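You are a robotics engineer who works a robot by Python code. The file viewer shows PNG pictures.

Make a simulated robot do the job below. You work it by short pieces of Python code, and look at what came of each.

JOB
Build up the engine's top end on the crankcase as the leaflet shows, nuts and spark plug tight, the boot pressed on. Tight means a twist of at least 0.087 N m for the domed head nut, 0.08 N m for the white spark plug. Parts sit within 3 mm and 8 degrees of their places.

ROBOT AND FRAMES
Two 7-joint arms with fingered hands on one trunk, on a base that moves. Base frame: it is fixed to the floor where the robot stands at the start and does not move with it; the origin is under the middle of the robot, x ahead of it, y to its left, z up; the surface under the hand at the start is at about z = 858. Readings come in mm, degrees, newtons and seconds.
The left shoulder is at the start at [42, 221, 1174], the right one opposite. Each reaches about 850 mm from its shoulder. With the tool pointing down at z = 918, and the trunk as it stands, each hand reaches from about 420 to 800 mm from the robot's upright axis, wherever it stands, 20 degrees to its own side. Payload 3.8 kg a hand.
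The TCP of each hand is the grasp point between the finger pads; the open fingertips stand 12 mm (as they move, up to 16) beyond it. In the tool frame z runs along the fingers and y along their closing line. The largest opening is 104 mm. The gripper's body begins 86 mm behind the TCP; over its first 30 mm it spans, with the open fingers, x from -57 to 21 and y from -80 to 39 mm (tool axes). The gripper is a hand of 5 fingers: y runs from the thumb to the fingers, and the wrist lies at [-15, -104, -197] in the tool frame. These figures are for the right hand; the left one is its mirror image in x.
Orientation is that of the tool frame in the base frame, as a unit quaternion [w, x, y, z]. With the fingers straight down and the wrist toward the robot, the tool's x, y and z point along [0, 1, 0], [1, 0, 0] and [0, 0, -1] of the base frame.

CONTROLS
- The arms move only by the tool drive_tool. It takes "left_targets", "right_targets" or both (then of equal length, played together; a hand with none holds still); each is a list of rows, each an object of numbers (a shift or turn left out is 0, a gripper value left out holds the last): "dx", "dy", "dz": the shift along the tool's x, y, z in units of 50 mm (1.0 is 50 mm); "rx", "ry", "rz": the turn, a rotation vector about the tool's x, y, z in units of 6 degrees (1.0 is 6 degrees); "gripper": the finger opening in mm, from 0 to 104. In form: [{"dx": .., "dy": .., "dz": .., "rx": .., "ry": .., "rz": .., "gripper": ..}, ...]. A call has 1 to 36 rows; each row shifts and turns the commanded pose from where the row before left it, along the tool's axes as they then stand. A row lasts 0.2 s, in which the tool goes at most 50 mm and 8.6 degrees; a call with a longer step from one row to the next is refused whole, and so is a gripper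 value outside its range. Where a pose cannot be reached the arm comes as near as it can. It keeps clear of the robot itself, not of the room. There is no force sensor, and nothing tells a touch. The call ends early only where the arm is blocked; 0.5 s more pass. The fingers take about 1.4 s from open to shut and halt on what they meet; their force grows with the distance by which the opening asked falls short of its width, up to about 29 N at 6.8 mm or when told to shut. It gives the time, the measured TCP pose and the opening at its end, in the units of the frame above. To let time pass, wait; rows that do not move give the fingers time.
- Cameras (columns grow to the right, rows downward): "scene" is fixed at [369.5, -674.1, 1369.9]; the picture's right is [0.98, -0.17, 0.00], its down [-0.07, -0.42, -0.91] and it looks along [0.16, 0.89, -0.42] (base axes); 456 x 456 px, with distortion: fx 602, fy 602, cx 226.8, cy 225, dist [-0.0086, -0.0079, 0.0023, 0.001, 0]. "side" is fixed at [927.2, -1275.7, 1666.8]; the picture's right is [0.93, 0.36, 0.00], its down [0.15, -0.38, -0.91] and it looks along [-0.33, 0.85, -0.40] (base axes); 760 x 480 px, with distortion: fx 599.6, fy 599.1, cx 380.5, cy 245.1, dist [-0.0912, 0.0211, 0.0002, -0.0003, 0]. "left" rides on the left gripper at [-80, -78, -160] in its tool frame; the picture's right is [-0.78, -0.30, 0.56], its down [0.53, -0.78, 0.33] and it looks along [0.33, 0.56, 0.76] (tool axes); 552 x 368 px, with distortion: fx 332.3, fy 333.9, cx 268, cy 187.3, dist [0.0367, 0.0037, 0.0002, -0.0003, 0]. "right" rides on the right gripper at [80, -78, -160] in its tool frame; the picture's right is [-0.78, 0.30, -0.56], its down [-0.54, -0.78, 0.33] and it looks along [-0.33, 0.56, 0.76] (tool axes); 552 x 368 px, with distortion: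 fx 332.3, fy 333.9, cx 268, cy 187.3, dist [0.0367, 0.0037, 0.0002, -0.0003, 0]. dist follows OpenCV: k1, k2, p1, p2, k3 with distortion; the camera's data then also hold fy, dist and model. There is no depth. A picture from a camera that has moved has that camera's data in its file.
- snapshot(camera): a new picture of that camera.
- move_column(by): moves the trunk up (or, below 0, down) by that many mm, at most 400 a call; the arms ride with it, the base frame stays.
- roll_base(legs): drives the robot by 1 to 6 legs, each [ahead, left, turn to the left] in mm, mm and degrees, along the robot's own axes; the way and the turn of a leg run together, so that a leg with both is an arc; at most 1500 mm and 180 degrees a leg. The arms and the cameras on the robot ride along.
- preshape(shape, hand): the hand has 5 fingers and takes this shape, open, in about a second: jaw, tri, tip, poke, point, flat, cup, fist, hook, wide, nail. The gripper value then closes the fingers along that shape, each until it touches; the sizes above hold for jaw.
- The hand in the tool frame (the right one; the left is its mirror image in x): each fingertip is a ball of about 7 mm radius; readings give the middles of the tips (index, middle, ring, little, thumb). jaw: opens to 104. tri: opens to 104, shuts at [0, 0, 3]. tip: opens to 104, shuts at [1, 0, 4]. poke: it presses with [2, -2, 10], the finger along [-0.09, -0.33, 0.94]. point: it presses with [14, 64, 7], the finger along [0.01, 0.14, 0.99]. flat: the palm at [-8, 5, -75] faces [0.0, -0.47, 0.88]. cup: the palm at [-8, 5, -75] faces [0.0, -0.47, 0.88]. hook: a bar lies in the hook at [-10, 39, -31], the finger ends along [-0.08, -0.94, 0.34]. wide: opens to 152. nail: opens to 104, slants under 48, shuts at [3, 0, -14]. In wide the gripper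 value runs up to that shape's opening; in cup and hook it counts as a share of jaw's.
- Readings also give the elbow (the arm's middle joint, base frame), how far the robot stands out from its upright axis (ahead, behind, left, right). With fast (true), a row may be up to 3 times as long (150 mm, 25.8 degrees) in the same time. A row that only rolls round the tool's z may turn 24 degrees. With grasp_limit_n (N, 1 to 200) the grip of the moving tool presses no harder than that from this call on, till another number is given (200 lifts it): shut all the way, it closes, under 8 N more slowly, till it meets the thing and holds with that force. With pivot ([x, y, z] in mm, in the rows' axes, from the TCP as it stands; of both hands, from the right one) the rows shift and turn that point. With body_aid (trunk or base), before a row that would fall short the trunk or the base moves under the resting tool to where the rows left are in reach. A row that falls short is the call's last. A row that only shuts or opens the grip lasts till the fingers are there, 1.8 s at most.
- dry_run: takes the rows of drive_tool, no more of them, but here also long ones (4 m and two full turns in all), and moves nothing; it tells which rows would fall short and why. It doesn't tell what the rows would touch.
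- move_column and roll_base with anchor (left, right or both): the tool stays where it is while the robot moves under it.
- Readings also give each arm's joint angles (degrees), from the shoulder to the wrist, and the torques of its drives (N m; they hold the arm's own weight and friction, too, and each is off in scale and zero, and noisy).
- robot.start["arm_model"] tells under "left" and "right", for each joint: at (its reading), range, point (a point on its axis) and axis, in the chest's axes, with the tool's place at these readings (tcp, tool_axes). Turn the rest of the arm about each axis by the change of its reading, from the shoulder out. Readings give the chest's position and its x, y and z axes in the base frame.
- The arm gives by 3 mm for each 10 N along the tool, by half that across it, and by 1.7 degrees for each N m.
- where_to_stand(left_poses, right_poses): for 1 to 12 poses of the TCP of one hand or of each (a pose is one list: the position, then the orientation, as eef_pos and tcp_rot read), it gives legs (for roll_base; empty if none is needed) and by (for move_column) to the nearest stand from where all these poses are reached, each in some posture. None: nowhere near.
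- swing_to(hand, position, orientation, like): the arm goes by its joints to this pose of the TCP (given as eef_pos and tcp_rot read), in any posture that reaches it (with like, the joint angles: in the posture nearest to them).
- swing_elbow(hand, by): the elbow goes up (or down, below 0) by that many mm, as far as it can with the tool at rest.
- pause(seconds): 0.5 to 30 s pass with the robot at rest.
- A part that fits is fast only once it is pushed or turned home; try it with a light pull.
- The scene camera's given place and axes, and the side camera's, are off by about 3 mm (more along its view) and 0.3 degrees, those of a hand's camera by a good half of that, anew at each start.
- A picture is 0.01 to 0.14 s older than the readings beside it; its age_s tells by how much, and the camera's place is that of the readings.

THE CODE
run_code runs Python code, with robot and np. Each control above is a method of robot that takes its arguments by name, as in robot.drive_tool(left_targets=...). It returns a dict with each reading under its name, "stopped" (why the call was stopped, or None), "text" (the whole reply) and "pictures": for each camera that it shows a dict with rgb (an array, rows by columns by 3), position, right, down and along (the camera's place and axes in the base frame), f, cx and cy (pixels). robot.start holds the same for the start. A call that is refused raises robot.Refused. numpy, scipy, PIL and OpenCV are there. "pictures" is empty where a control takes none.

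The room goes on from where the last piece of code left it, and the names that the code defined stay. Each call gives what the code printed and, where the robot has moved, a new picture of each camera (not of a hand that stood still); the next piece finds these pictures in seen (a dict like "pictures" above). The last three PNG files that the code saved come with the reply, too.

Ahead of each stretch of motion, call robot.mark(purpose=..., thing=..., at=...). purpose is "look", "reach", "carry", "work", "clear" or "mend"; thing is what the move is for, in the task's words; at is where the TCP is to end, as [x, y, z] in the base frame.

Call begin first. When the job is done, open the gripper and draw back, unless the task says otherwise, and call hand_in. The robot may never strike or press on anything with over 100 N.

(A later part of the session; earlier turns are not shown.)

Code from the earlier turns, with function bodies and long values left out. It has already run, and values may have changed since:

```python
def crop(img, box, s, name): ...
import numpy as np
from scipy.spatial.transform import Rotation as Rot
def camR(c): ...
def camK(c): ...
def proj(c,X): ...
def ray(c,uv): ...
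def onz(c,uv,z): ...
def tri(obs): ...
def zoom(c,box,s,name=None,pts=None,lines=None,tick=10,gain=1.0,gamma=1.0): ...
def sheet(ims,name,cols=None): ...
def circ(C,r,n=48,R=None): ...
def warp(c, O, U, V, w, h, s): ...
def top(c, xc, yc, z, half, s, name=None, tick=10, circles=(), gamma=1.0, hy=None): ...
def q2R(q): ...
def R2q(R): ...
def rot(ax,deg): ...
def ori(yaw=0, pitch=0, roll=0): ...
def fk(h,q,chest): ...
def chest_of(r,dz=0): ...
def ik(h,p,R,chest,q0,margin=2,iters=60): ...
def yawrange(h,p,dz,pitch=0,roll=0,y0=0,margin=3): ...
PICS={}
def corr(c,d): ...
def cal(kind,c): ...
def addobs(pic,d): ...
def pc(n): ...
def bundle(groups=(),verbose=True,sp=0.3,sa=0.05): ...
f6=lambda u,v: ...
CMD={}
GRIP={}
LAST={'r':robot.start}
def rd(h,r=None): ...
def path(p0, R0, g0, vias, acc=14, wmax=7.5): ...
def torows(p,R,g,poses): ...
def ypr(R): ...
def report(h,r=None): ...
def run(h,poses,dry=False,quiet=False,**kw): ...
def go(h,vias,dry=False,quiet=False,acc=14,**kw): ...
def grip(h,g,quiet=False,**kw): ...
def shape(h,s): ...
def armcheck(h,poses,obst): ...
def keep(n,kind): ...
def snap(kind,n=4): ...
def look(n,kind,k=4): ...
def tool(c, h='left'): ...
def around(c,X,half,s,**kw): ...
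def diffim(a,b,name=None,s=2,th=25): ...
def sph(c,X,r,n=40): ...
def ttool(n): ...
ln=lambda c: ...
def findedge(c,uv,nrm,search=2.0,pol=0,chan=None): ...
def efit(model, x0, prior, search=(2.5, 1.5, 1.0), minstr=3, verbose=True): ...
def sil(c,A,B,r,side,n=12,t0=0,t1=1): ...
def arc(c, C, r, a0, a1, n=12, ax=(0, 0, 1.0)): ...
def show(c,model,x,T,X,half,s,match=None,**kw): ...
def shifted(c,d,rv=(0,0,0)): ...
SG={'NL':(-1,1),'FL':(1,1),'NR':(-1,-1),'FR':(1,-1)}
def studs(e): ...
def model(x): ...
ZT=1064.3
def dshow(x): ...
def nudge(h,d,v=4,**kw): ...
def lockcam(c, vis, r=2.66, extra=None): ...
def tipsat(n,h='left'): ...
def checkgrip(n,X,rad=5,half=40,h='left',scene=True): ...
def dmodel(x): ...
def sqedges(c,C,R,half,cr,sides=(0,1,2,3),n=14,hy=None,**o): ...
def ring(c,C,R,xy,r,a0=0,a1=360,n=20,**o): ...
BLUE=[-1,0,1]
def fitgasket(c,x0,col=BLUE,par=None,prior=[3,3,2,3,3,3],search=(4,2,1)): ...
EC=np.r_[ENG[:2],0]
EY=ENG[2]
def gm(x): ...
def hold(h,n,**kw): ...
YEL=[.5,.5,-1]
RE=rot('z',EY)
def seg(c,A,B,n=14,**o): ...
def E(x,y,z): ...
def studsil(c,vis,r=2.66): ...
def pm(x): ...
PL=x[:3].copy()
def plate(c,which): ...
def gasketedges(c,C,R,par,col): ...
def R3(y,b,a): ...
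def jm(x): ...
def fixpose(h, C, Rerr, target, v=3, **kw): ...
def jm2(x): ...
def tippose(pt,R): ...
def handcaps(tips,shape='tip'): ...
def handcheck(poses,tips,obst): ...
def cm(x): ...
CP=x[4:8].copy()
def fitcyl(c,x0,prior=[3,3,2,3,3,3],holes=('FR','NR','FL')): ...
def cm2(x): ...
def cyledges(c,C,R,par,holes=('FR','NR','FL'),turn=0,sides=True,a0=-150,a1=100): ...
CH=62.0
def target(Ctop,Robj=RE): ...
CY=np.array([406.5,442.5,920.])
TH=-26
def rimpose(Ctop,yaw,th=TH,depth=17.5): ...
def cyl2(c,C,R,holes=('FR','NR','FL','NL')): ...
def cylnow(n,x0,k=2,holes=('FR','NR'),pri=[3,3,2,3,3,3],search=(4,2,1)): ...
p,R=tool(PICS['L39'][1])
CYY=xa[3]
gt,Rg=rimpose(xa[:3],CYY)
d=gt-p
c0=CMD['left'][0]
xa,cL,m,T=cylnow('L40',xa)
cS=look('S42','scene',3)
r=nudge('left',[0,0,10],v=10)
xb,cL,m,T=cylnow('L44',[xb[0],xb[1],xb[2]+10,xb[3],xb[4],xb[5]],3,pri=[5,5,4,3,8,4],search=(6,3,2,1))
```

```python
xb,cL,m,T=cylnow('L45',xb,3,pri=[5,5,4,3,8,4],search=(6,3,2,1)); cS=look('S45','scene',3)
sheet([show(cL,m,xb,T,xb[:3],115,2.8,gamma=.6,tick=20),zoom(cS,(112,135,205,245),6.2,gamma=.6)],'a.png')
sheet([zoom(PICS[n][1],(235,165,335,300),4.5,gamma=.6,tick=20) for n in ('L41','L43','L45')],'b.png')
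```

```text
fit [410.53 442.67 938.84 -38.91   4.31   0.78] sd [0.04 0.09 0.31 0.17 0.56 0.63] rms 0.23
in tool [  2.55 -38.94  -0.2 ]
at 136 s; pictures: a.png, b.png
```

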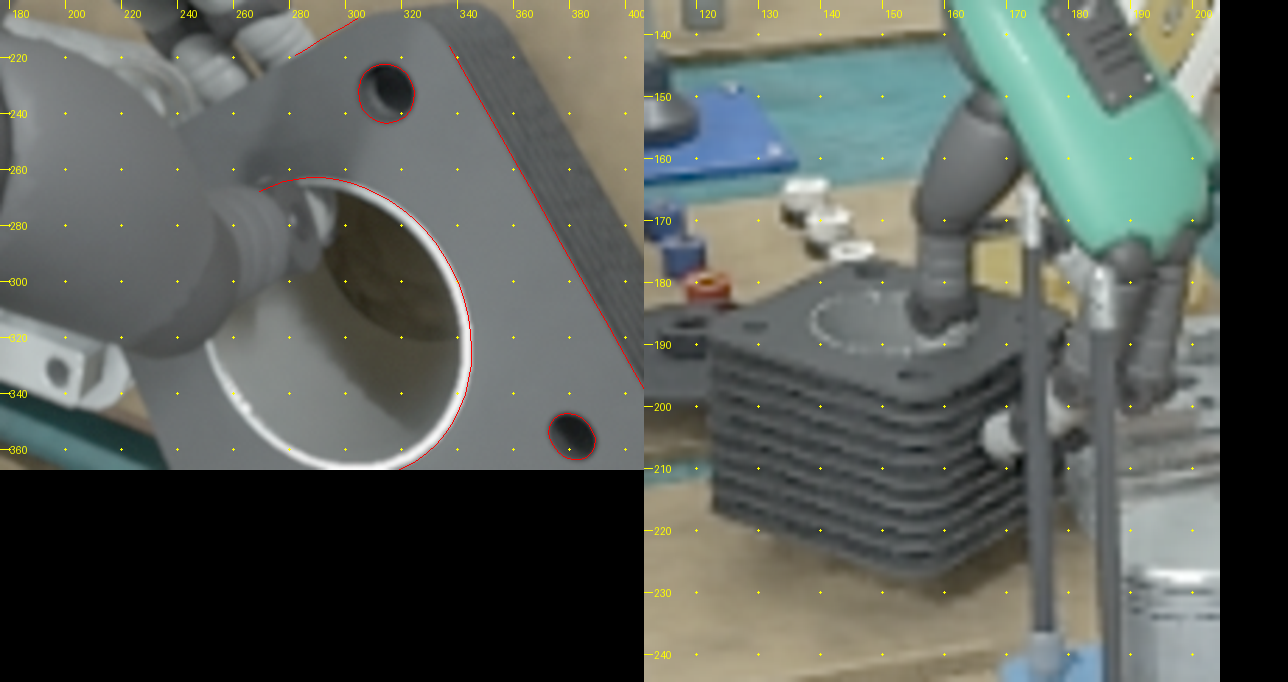

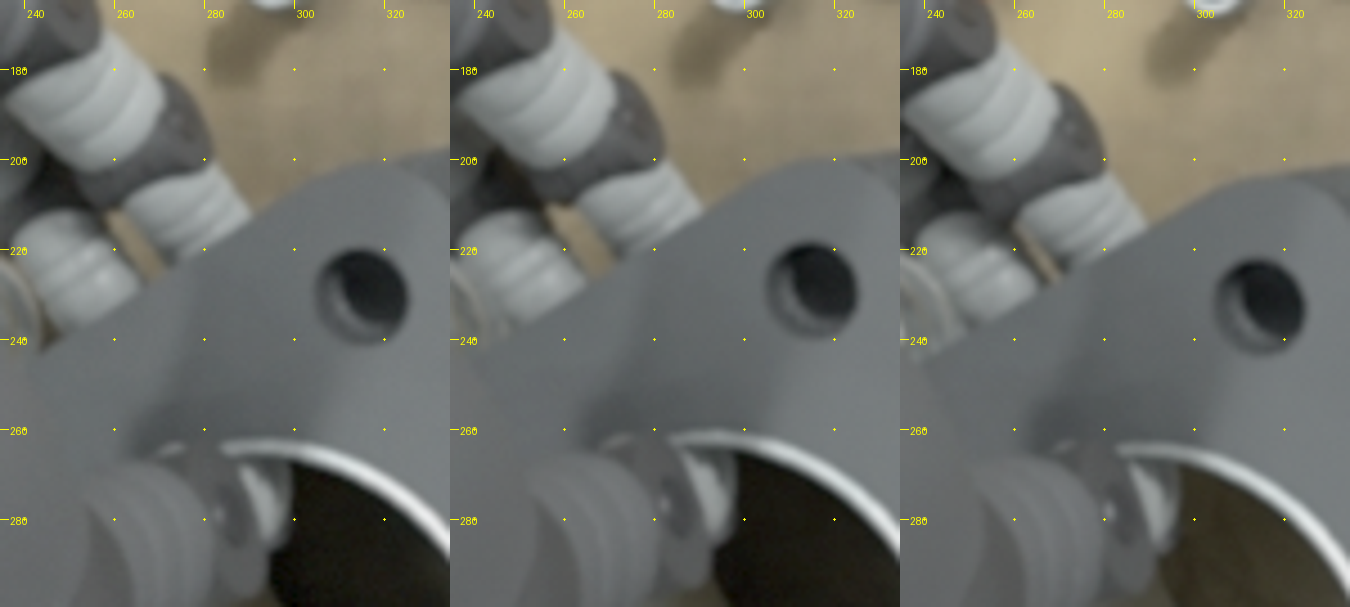

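```python
def held(n,x):
    p,R=tool(PICS[n][1]); return dict(inh=R.T@(x[:3]-p),Rin=R.T@R3(*x[3:6]),off=p-CMD['left'][0],dR=R@CMD['left'][1].T)
def aim(H,C,Robj):
    Rt=Robj@H['Rin'].T; return np.array(C)-Rt@H['inh']-H['off'],H['dR'].T@Rt
def pred(H):
    p,R=CMD['left']; R=H['dR']@R; C=p+H['off']+R@H['inh']; e=Rot.from_matrix(R@H['Rin']).as_euler('ZYX',degrees=True); return np.r_[C,e]
H=held('L45',xb)
robot.mark(purpose='carry',thing='cylinder',at=[509,187,1000])
g1,R1=aim(H,[402,420,942],rot('z',-12)@rot('y',2)); g2,R2=aim(H,[400,398,946],RE@rot('y',1))
r=go('left',[dict(p=g1,R=R1,v=8,w=4,b=10),dict(p=g2,R=R2,v=8,w=4)],acc=3)
xb,cL,m,T=cylnow('L46',pred(H),3,pri=[5,5,4,4,8,4],search=(6,3,2,1)); cS=look('S46','scene',3); print(pred(H))
sheet([show(cL,m,xb,T,xb[:3],115,2.8,gamma=.6,tick=20),zoom(cS,(112,135,215,245),6.2,gamma=.6)],'a.png')
```

```text
left t 139.9 cmd [436.01 402.4  931.48] read-cmd [ 0.09  1.9  -0.18] rot [-0.12 -0.01  0.02] ypr [12.57 22.5  -0.9 ] w 17.5 stop None
   q [119.4, 85.0, -116.9, 107.4, 82.7, -73.2, 36.3] tq [13.45, -2.66, 9.34, 0.21, 0.01, 0.17, 0.04] chest [5.3, 0.4, 1176.4]
   tips [[-8.5, 14.1, 3.6], [8.4, 17.9, 3.0], [24.7, -3.8, -66.6], [37.2, -5.4, -70.7], [-0.3, -14.8, 3.1]]
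fit [400.72 396.93 947.38  10.11  -1.38   0.25] sd [0.1  0.09 0.43 0.16 0.58 0.69] rms 0.21
in tool [  0.96 -39.05  -0.95]
[400.   398.   946.    10.77   1.     0.  ]
at 140 s; pictures: scene, left, side, a.png
```

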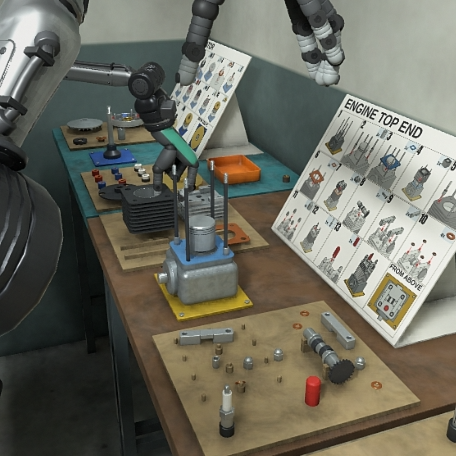

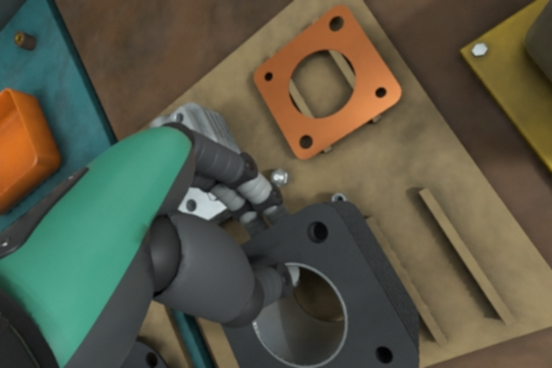

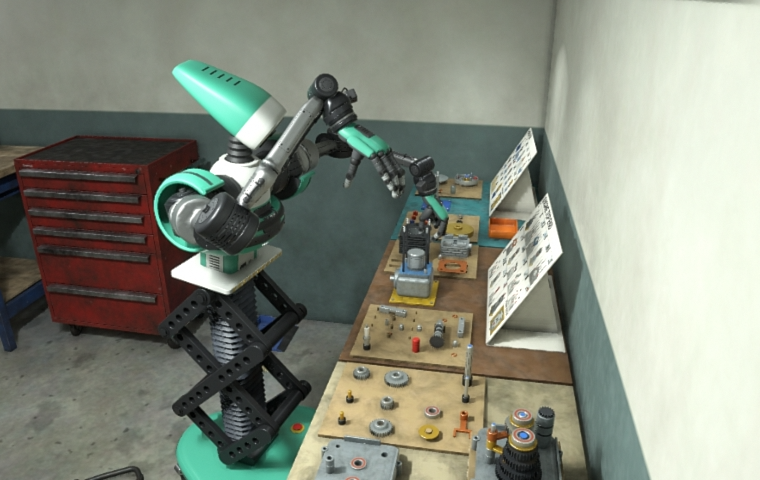

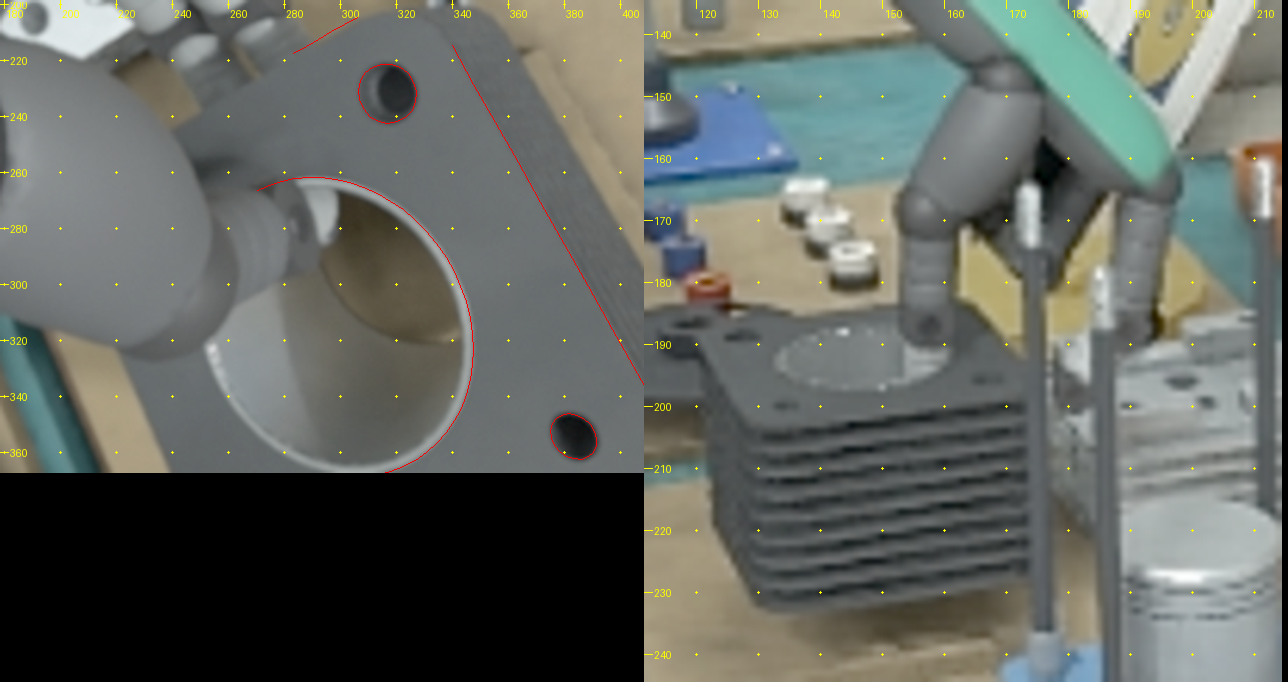

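```python
H=held('L46',xb)
g1,R1=aim(H,[402,395,1000],RE@rot('y',0.3)); g2,R2=aim(H,[420,340,1142],RE)
r=go('left',[dict(p=g1,R=R1,v=8,b=25),dict(p=g2,R=R2,v=10)],acc=2)
xb,cL,m,T=cylnow('L47',pred(H),3,pri=[5,5,4,4,8,4],search=(6,3,2,1)); cS=look('S47','scene',3); print(pred(H))
```

```text
left t 145.4 cmd [ 454.84  345.73 1125.24] read-cmd [0.46 2.37 0.26] rot [-0.1   0.21 -0.11] ypr [13.06 24.1  -1.03] w 17.0 stop None
   q [135.5, 69.6, -107.5, 97.9, 97.8, -96.7, 40.6] tq [15.21, -4.56, 8.7, -1.57, 0.22, 0.09, 0.01] chest [5.5, 0.6, 1174.9]
   tips [[-8.5, 14.1, 3.6], [8.2, 15.7, 2.8], [24.7, -3.8, -66.6], [37.2, -5.4, -70.7], [1.2, -15.1, 2.3]]
fit [ 421.48  342.38 1141.57   10.52    3.14    0.02] sd [0.11 0.08 0.47 0.21 0.76 0.94] rms 0.30
in tool [  1.93 -39.15  -1.13]
[ 420.    340.   1142.     10.77    0.     -0.  ]
at 145 s; pictures: scene, left, side
```

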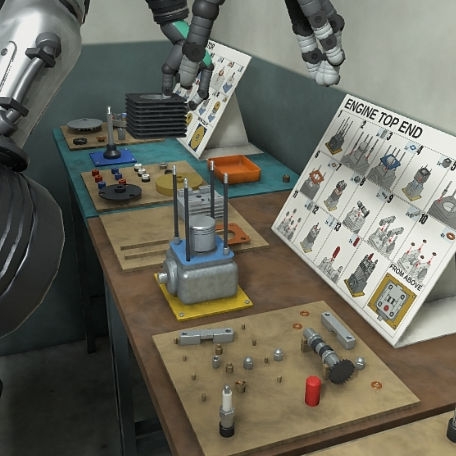

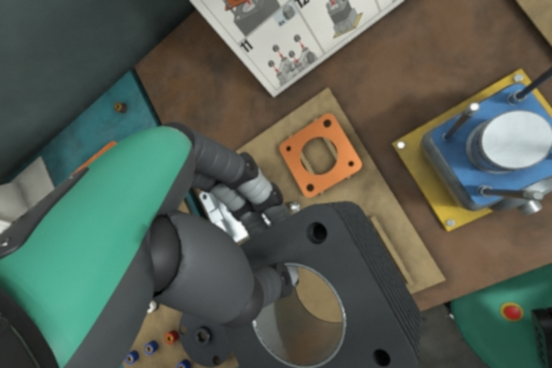

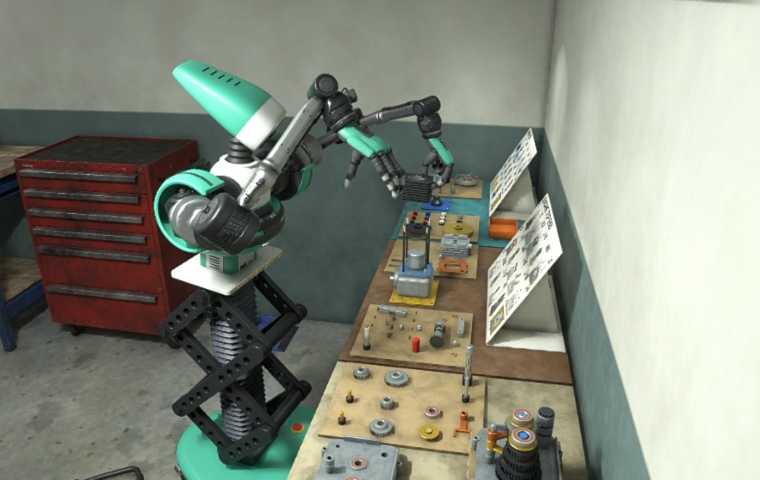

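```python
H=held('L47',xb)
g1,R1=aim(H,EC+[-3,10,1141],RE@rot('y',1.2)); g2,R2=aim(H,EC+[0,0,ZT+62+8],RE@rot('y',1.2))
r=go('left',[dict(p=g1,R=R1,v=10,b=8),dict(p=g2,R=R2,v=3)],acc=2)
xb,cL,m,T=cylnow('L48',pred(H),4,pri=[5,5,4,4,8,4],search=(6,3,2,1)); cS=look('S48','scene',6); print(pred(H))
sheet([zoom(cL,(230,150,520,368),3.2,gamma=.6,tick=20),zoom(cS,(160,95,250,195),8,gamma=.6)],'a.png')
```

```text
left t 151.0 cmd [ 508.16  183.95 1119.18] read-cmd [-0.16  0.25 -0.48] rot [-0.    0.35 -0.06] ypr [13.37 22.28 -1.01] w 17.1 stop None
   q [129.0, 45.6, -105.4, 93.1, 100.4, -88.9, 59.1] tq [18.66, -0.47, 8.67, -2.39, 0.03, 0.27, 0.04] chest [2.9, 0.2, 1180.0]
   tips [[-8.5, 14.1, 3.6], [8.2, 15.7, 2.8], [24.7, -3.8, -66.6], [37.2, -5.4, -70.7], [-1.6, -15.7, 2.6]]
fit [ 472.49  175.4  1125.63   15.41   12.41  -25.13] sd [0.12 0.2  0.49 0.22 0.73 0.68] rms 0.17
in tool [  0.87 -36.72   8.3 ]
[ 474.27  180.34 1134.3    10.77    1.2     0.  ]
at 151 s; pictures: scene, left, side, a.png
```

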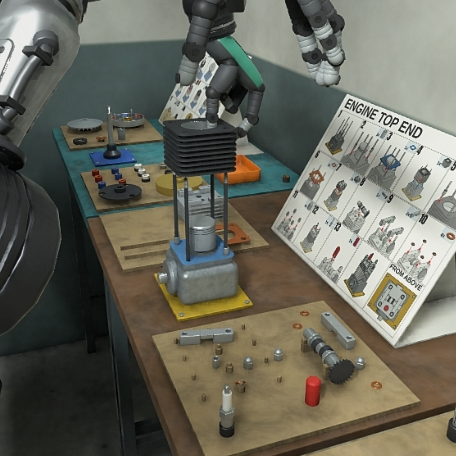

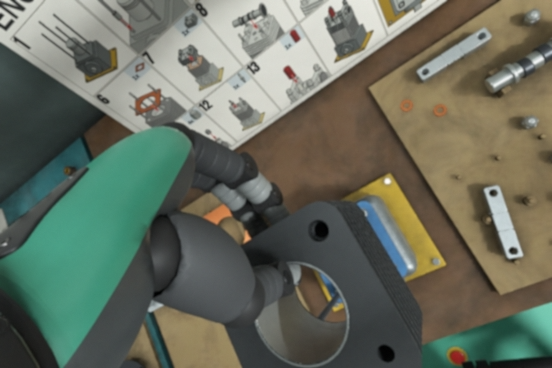

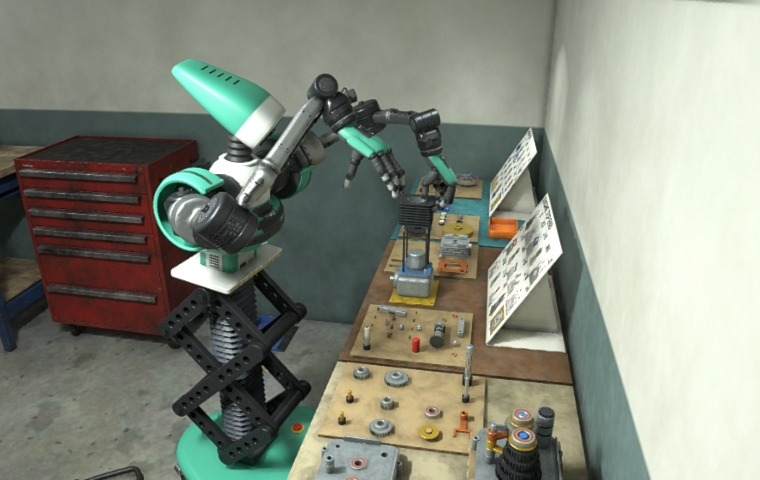

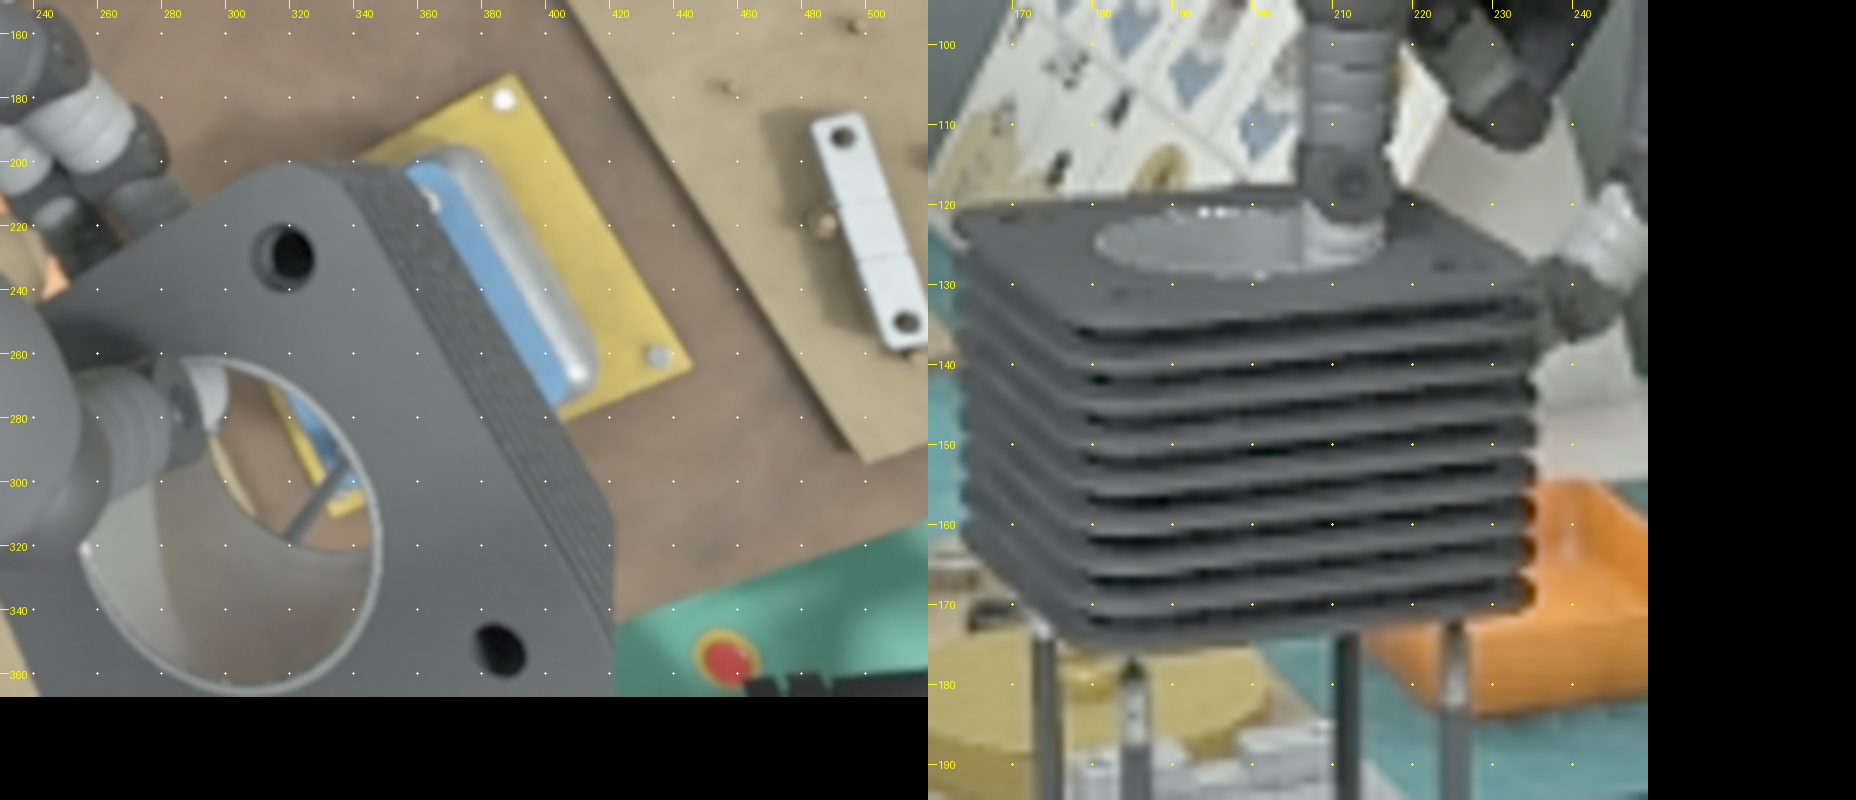

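```python
def cyljoint(x,cL,cS,plate_=('R','FR','NR')):
    b=shifted(cL,x[6:9],x[9:12]); C=x[:3]; R=R3(*x[3:6]); Hh=CP[0]; hh=x[12]
    f=lambda c,a,b_,n=10,**o:(c,C+np.linspace(a,b_,n)@R.T,o)
    hx,hy,z=PL; o=dict(chan=YEL)
    out=[ring(b,C,R,(0,0),CP[1],-200,-10,n=36,pol=-1),ring(b,C,R,(31.06,-31.06),CP[2]),ring(b,C,R,(-31.06,-31.06),CP[3]),f(b,[Hh,-32,0],[Hh,-19,0],6),
         f(b,[30,-Hh,-hh],[-30,-Hh,-hh],14),ring(b,C+R@[0,0,-hh],R,(0,0),x[13],110,165,10)]
    out+=plate(b,['R','FR'])+[seg(b,E(-hx,-hy+3,z),E(-hx,-hy+40,z),8,**o)]
    out+=[f(cS,[-30,Hh,0],[8,Hh,0],12),f(cS,[Hh,25,0],[Hh,-25,0],8),f(cS,[-24,-Hh,-hh],[26,-Hh,-hh],16),f(cS,[-Hh,28,-hh],[-Hh,-10,-hh],8),
          ring(cS,C,R,(0,0),CP[1],120,300,14,pol=-1,w=.6)]
    return out
def cylfit(cL,cS,x0):
    m=lambda x:cyljoint(x,cL,cS)
    x,T=efit(m,[*x0]+[0]*6+[CH,24.7],[3,3,3,3,4,3]+[.8]*3+[.05]*3+[.4,.5],search=(4,2.5,1.5,1))
    R=R3(*x[3:6]); B=x[:3]+R@[0,0,-CH]; print('bottom off (engine axes)',RE.T@(B-EC-[0,0,ZT]),'yaw',x[3]-EY,'tilts',x[4:6])
    return x,m,T
x,m,T=cylfit(cL,cS,[474.5,179,1133.5,EY,0,0])
sheet([show(cL,m,x,T,x[:3]+[0,-20,-20],125,3,gamma=.6,tick=20),show(cS,m,x,T,x[:3]+[0,0,-35],48,7.8,gamma=.6)],'a.png')
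```

```text
fit [ 473.75  175.29 1134.07   11.94    0.65   -1.58    0.09    0.07    0.8    -0.01    0.04    0.02   61.15   24.97] sd [0.2  0.25 0.12 0.09 0.21 0.07 0.33 0.37 0.24 0.05 0.04 0.05 0.16 0.2 ] rms 0.27
bottom off (engine axes) [-2.13 -6.59  7.8 ] yaw 1.160938789787771 tilts [ 0.65 -1.58]
at 151 s; pictures: a.png
```

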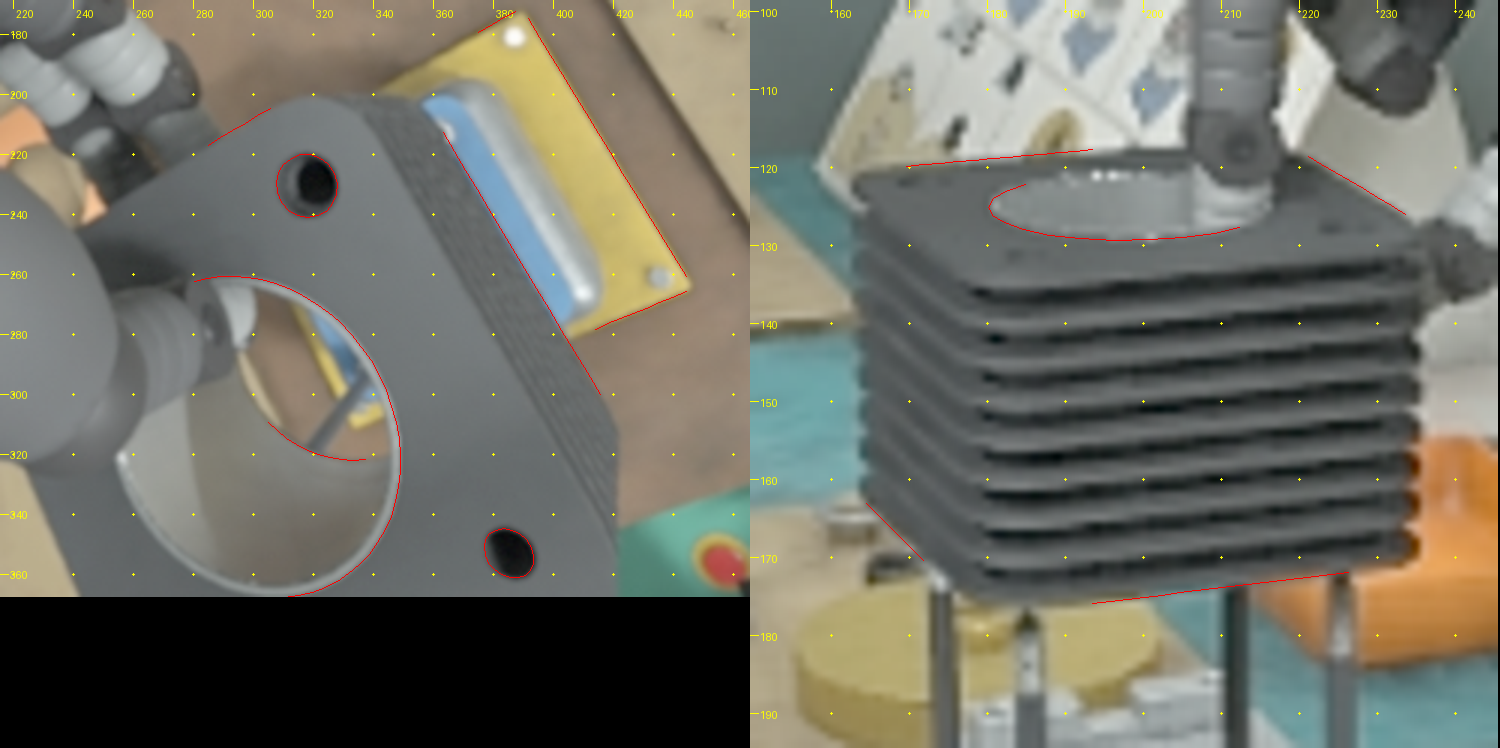

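```python
CH=61.5
def cyljoint2(x,cL,cS):
    b=shifted(cL,x[6:9],x[9:12]); return cyljoint(x,cL,cS)+studsil(b,dict(NL=(1000,1045)))
def cylfit(cL,cS,x0):
    m=lambda x:cyljoint2(x,cL,cS)
    x,T=efit(m,[*x0]+[0]*6+[61.2,25],[3,3,3,3,4,3]+[.8]*3+[.05]*3+[.2,.2],search=(4,2.5,1.5,1))
    R=R3(*x[3:6]); B=x[:3]+R@[0,0,-CH]; print('bottom off (engine axes)',RE.T@(B-EC-[0,0,ZT]),'yaw %.2f'%(x[3]-EY),'tilts',x[4:6])
    return x,m,T
x,m,T=cylfit(cL,cS,x[:6])
def fixpose(h,C,Rerr,target,v=3,w=1.5,acc=14,**kw):
    p,R=CMD[h]; Q=Rerr.T
    return go(h,[dict(p=np.array(target)+Q@(p-C),R=Q@R,v=v,w=w)],acc=acc,**kw)
r=fixpose('left',x[:3],R3(*x[3:6])@RE.T,EC+[0,0,ZT+CH+4.5],v=2,w=.6,acc=1)
cL=look('L49','left',4); cS=look('S49','scene',6)
x,m,T=cylfit(cL,cS,[*EC[:2],ZT+CH+4.5,EY,0,0])
sheet([show(cL,m,x,T,x[:3]+[0,-20,-20],125,2.6,gamma=.6,tick=20),show(cS,m,x,T,x[:3]+[0,0,-35],48,6.7,gamma=.6)],'a.png')
```

```text
fit [ 473.9   175.32 1134.03   11.96    0.76   -1.57    0.33    0.11    0.74   -0.02    0.07    0.     61.17   25.04] sd [0.18 0.22 0.11 0.08 0.18 0.06 0.33 0.34 0.22 0.04 0.05 0.04 0.12 0.14] rms 0.25
bottom off (engine axes) [-2.08 -6.57  8.26] yaw 1.18 tilts [ 0.76 -1.57]
left t 152.4 cmd [ 508.81  188.68 1115.96] read-cmd [-0.81  1.32  0.34] rot [-0.17 -0.06 -0.13] ypr [12.62 21.11  0.37] w 17.1 stop None
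   q [129.0, 46.1, -105.8, 94.0, 99.0, -88.8, 58.0] tq [18.44, -0.75, 8.72, -2.4, -0.04, 0.23, 0.03] chest [3.0, 0.4, 1180.0]
   tips [[-8.5, 14.1, 3.6], [8.2, 15.7, 2.8], [24.7, -3.8, -66.6], [37.2, -5.4, -70.7], [-1.6, -15.7, 2.6]]
fit [ 473.94  181.31 1129.42   11.51    0.06   -0.36    0.24   -0.77    0.38   -0.03    0.13    0.     61.27   24.3 ] sd [0.19 0.23 0.11 0.09 0.2  0.07 0.35 0.37 0.22 0.05 0.05 0.04 0.13 0.2 ] rms 0.26
bottom off (engine axes) [-0.21  0.62  3.62] yaw 0.73 tilts [ 0.06 -0.36]
at 152 s; pictures: scene, left, side, a.png
```

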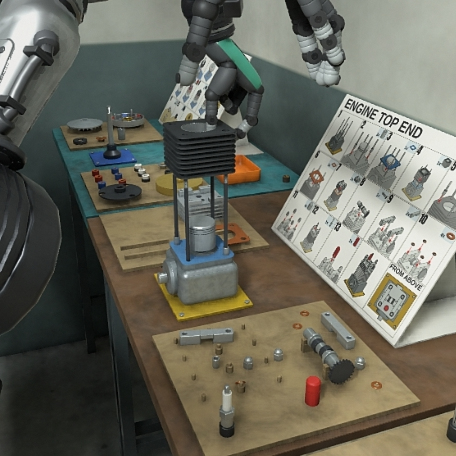

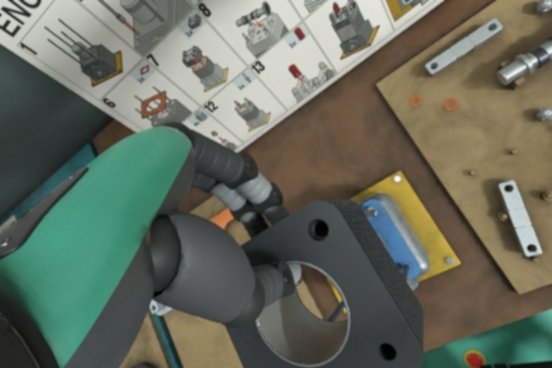

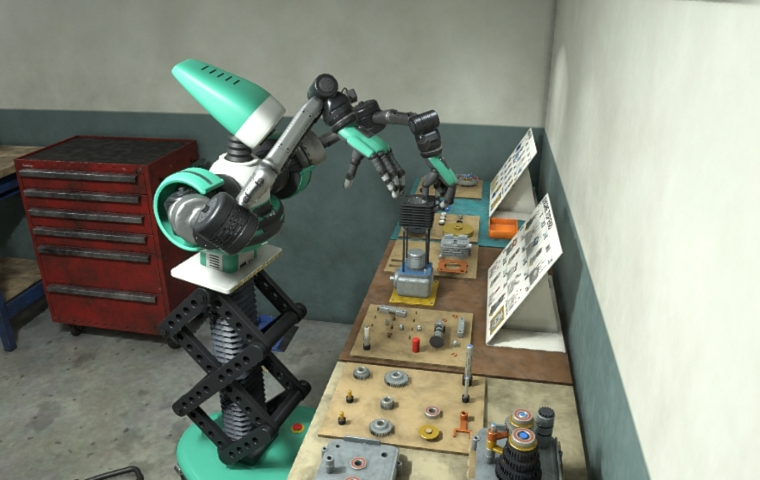

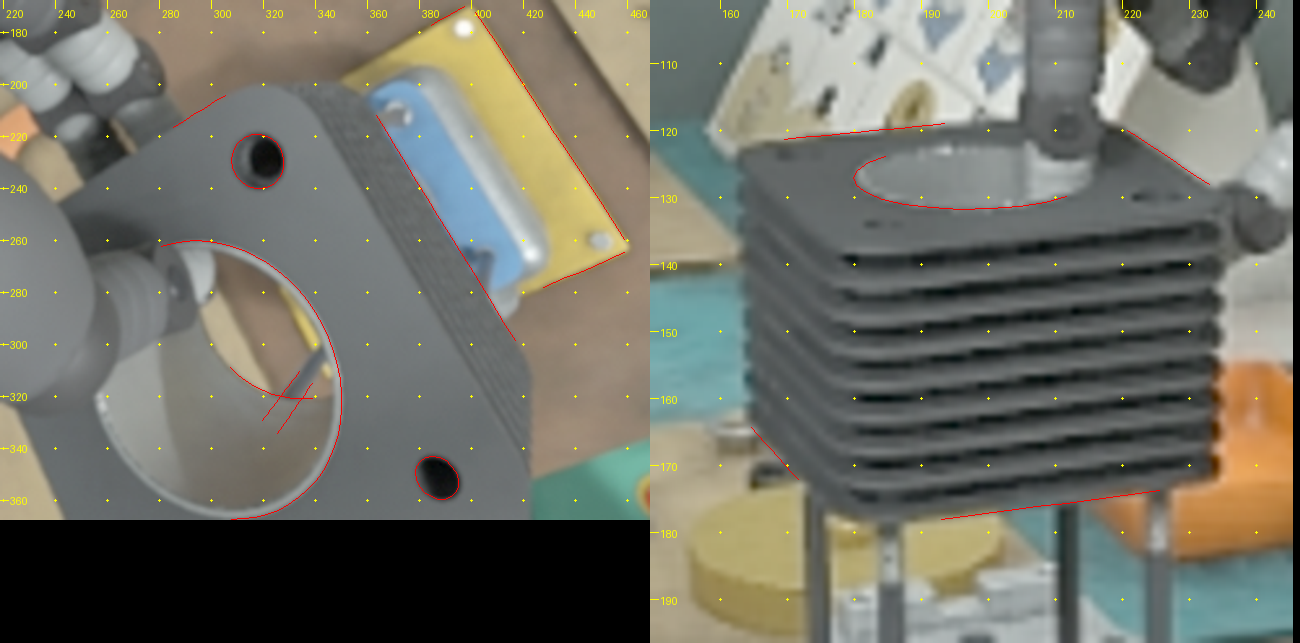

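```python
def cyljoint2(x,cL,cS):
    b=shifted(cL,x[6:9],x[9:12]); o=dict(chan=BLUE)
    return cyljoint(x,cL,cS)+studsil(b,dict(NL=(955,1008)))+[seg(b,E(30,-43.3,930),E(-30,-43.3,930),**o)]
x,m,T=cylfit(cL,cS,x[:6])
r=fixpose('left',x[:3],R3(*x[3:6])@RE.T,EC+[0,0,ZT+CH+2.2],v=1,w=.4,acc=1)
cL=look('L50','left',4); cS=look('S50','scene',6)
x,m,T=cylfit(cL,cS,[*EC[:2],ZT+CH+2.2,EY,0,0])
sheet([show(cL,m,x,T,x[:3]+[0,-20,-20],125,2.6,gamma=.6,tick=20),show(cS,m,x,T,x[:3]+[0,0,-35],48,6.7,gamma=.6)],'a.png')
```

```text
fit [ 473.94  180.9  1129.48   11.52    0.05   -0.32    0.25   -1.33    0.34    0.03    0.13    0.01   61.2    24.27] sd [0.19 0.19 0.11 0.09 0.2  0.07 0.36 0.33 0.21 0.05 0.05 0.04 0.13 0.2 ] rms 0.27
bottom off (engine axes) [-0.27  0.27  3.68] yaw 0.74 tilts [ 0.05 -0.32]
left t 153.3 cmd [ 509.24  187.75 1114.52] read-cmd [-0.34  1.85  0.88] rot [0.13 0.24 0.16] ypr [12.43 21.28  1.1 ] w 17.1 stop None
   q [129.0, 45.6, -105.7, 93.6, 99.0, -89.1, 57.4] tq [18.06, -1.06, 8.62, -2.62, -0.02, 0.11, -0.02] chest [2.9, 0.3, 1180.0]
   tips [[-8.5, 14.1, 3.6], [8.2, 15.7, 2.8], [24.7, -3.8, -66.6], [37.2, -5.4, -70.7], [-1.2, -15.4, 2.8]]
fit [ 474.13  180.82 1129.98    9.86    0.26    0.13    0.85   -0.25    0.22    0.03    0.08    0.01   61.18   24.15] sd [0.19 0.18 0.11 0.09 0.2  0.07 0.36 0.32 0.21 0.05 0.05 0.05 0.13 0.2 ] rms 0.23
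bottom off (engine axes) [-0.32  0.65  4.18] yaw -0.92 tilts [0.26 0.13]
at 153 s; pictures: scene, side, a.png
```

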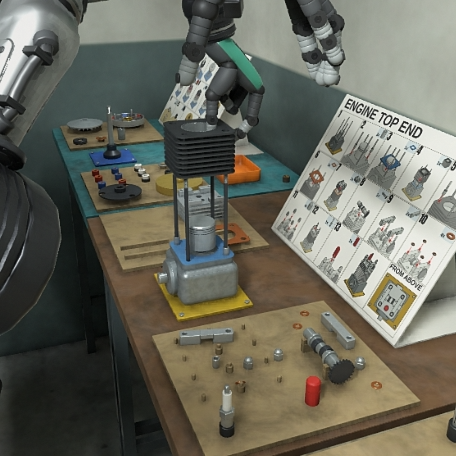

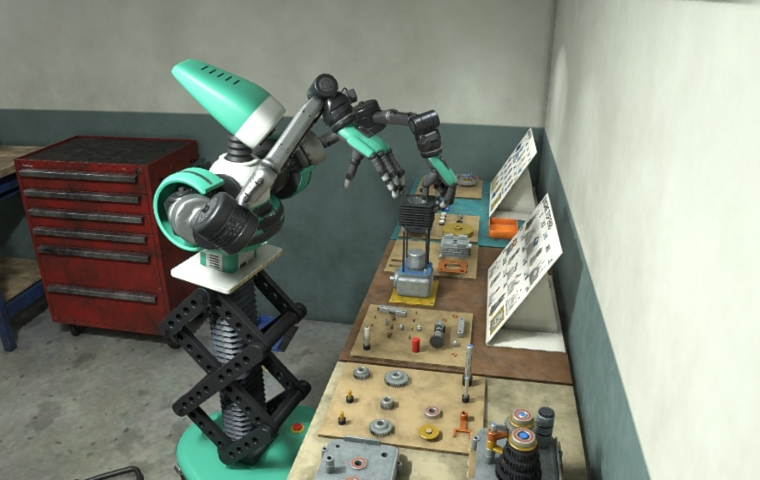

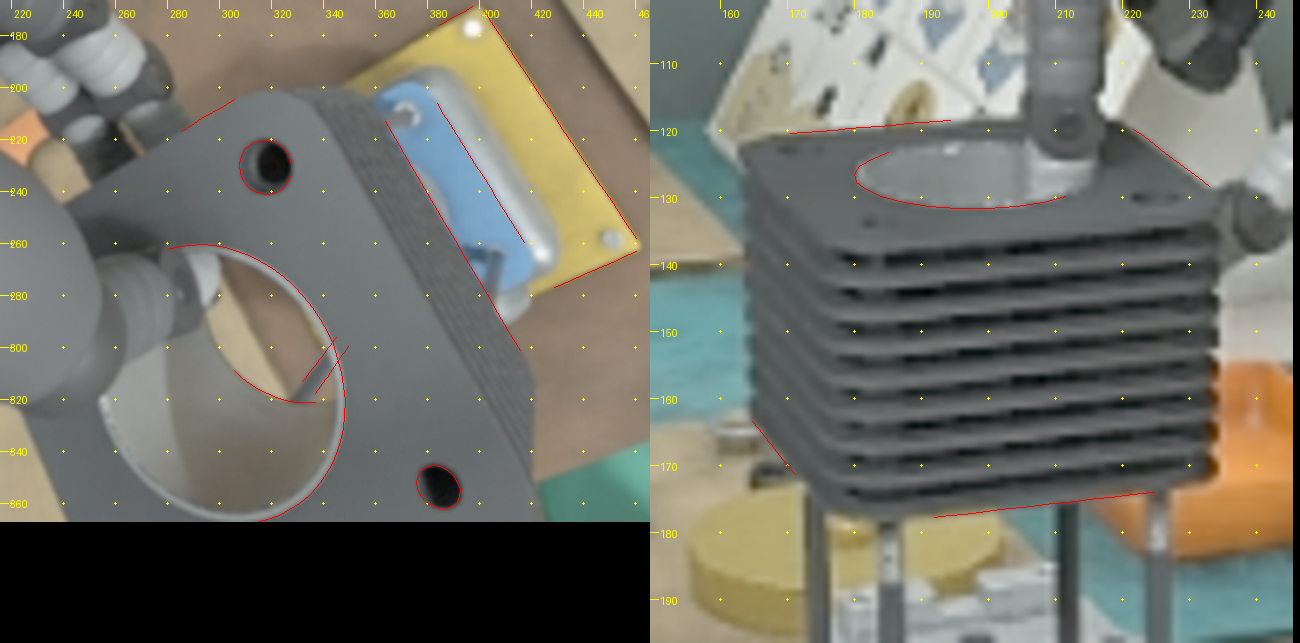

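```python
p0,R0_=CMD['left']; C=x[:3]; Q=rot('z',0.5); p1=C+Q@(p0-C)+RE@[0.3,-0.5,0]
r=go('left',[dict(p=p1+[0,0,-2],R=Q@R0_,v=.8,w=.3,b=1),dict(p=p1+[0,0,-10],v=1)],acc=1)
cL=look('L51','left',3); cS=look('S51','scene',4)
x,m,T=cylfit(cL,cS,[*EC[:2],x[2]-10,EY,0,0])
sheet([show(cL,m,x,T,x[:3]+[0,-20,-20],125,2.6,gamma=.6,tick=20),show(cS,m,x,T,x[:3]+[0,0,-35],48,6.7,gamma=.6)],'a.png')
```

```text
left t 155.9 cmd [ 509.56  187.62 1104.52] read-cmd [0.74 1.48 0.78] rot [ 0.27 -0.05  0.23] ypr [13.03 20.96  1.17] w 17.4 stop None
   q [128.1, 45.8, -106.1, 94.4, 97.9, -88.2, 58.5] tq [18.38, -0.99, 8.64, -2.41, -0.1, 0.22, 0.0] chest [3.0, 0.3, 1180.0]
   tips [[-8.5, 14.1, 3.6], [8.2, 15.7, 2.8], [24.7, -3.8, -66.6], [37.2, -5.4, -70.7], [0.0, -15.0, 3.0]]
fit [ 475.61  180.89 1119.37   10.7     0.18    0.04   -0.3    -0.1     1.28    0.03    0.06    0.01   61.05   24.03] sd [0.16 0.17 0.11 0.09 0.2  0.07 0.32 0.3  0.22 0.04 0.05 0.04 0.15 0.18] rms 0.26
bottom off (engine axes) [ 1.23  0.33 -6.43] yaw -0.08 tilts [0.18 0.04]
at 156 s; pictures: scene, left, side, a.png
```

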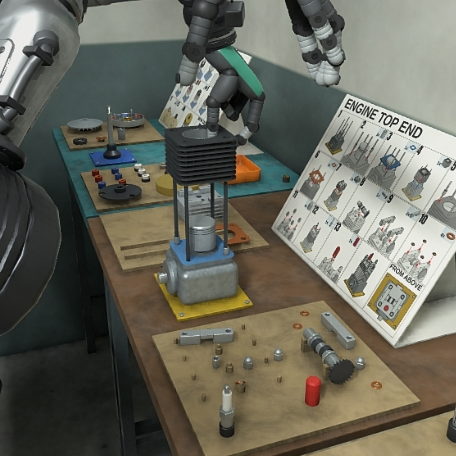

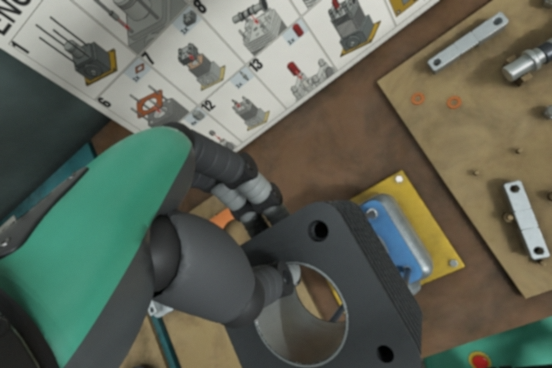

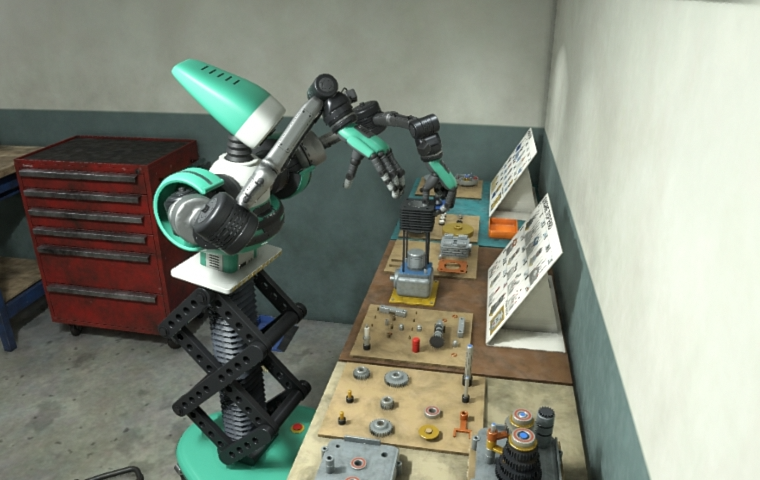

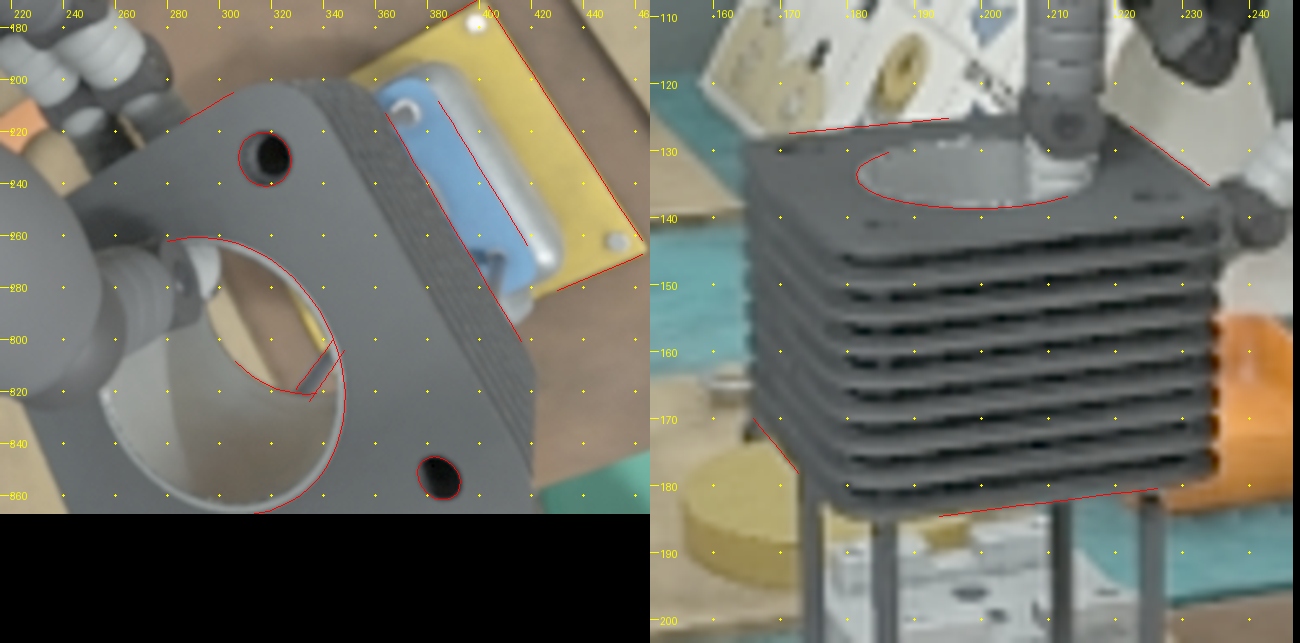

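```python
import os, inspect
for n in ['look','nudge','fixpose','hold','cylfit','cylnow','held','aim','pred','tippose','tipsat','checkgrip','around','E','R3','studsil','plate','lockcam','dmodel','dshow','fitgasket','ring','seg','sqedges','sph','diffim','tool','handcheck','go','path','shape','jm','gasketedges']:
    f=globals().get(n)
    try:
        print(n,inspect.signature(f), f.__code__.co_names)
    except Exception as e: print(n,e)
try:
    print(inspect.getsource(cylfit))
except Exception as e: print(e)
print(CMD,GRIP,CP,CH)
print(os.listdir('.'))
cS=pc('S51'); cL=pc('L51')
sheet([zoom(cS,(0,0,456,456),2,tick=50),zoom(cL,(0,0,552,368),2,tick=50)],'a.png')
```

```text
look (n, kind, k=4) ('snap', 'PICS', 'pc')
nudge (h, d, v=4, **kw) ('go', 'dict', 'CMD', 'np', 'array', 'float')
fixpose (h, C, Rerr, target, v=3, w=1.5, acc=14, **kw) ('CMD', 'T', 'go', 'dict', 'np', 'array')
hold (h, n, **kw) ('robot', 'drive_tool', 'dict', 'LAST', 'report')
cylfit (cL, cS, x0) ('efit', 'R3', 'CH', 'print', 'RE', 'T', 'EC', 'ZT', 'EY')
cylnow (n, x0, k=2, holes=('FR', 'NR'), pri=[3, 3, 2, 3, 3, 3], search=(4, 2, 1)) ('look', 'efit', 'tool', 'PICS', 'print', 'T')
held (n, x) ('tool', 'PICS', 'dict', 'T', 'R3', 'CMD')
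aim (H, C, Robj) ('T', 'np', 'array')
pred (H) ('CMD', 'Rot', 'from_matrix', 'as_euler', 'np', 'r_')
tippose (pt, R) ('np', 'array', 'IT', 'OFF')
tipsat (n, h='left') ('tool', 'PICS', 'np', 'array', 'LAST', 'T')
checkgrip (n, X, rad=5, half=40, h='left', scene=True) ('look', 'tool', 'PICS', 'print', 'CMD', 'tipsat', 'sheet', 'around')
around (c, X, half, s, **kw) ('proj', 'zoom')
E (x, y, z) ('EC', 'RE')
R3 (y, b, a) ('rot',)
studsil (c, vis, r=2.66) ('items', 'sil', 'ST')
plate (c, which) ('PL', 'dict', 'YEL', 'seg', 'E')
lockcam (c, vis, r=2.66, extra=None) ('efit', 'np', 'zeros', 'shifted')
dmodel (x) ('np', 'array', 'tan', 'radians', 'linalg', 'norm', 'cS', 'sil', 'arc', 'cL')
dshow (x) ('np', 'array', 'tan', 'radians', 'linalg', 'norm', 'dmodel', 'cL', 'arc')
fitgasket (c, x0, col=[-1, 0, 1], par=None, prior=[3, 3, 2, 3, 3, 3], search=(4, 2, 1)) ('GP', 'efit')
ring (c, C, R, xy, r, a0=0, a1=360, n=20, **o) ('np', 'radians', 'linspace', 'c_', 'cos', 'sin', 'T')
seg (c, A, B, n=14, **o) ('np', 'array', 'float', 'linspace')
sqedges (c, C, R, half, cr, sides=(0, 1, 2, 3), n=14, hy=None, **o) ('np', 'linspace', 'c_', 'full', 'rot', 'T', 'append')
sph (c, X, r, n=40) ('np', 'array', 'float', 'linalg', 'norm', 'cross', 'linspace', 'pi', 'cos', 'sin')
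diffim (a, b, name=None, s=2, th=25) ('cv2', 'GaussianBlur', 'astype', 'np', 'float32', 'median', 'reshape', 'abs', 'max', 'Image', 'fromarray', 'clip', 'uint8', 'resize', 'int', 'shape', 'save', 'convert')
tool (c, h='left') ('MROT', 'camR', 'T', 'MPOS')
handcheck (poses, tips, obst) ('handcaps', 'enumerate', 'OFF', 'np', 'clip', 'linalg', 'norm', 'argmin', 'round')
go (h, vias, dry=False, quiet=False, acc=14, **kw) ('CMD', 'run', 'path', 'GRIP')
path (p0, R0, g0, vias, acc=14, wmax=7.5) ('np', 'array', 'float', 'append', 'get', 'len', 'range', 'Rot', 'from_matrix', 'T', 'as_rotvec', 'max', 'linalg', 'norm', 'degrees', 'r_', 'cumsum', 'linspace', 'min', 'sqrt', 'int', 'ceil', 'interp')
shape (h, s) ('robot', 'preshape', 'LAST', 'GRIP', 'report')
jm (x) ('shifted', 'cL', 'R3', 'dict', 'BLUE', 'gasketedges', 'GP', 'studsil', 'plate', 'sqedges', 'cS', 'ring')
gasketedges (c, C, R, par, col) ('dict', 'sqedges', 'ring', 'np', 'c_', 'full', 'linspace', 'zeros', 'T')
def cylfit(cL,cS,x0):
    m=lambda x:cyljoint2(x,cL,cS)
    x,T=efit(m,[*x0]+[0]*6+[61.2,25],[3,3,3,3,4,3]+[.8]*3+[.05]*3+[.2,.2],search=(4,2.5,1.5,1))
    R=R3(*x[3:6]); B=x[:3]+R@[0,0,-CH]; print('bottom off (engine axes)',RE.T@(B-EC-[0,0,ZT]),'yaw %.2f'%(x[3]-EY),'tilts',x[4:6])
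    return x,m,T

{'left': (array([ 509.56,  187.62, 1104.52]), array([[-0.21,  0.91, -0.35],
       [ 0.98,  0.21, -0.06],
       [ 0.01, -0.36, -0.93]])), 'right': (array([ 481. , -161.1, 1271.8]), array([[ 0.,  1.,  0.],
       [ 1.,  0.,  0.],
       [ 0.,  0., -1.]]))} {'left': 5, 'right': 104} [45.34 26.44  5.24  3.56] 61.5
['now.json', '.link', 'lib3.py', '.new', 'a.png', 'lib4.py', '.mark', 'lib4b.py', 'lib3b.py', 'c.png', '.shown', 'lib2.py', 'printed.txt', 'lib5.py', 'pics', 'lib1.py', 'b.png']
at 156 s; pictures: none, as the robot has not moved
```

View /tmp/a.png

```text
The path /tmp/a.png does not exist. Please provide a valid path.
```

```python
print(os.getcwd())
sheet([zoom(cS,(0,0,456,456),2,tick=50),zoom(cL,(0,0,552,368),2,tick=50)],'b.png')
```

```text
/workdir/runs/start0
at 156 s; pictures: none, as the robot has not moved
```

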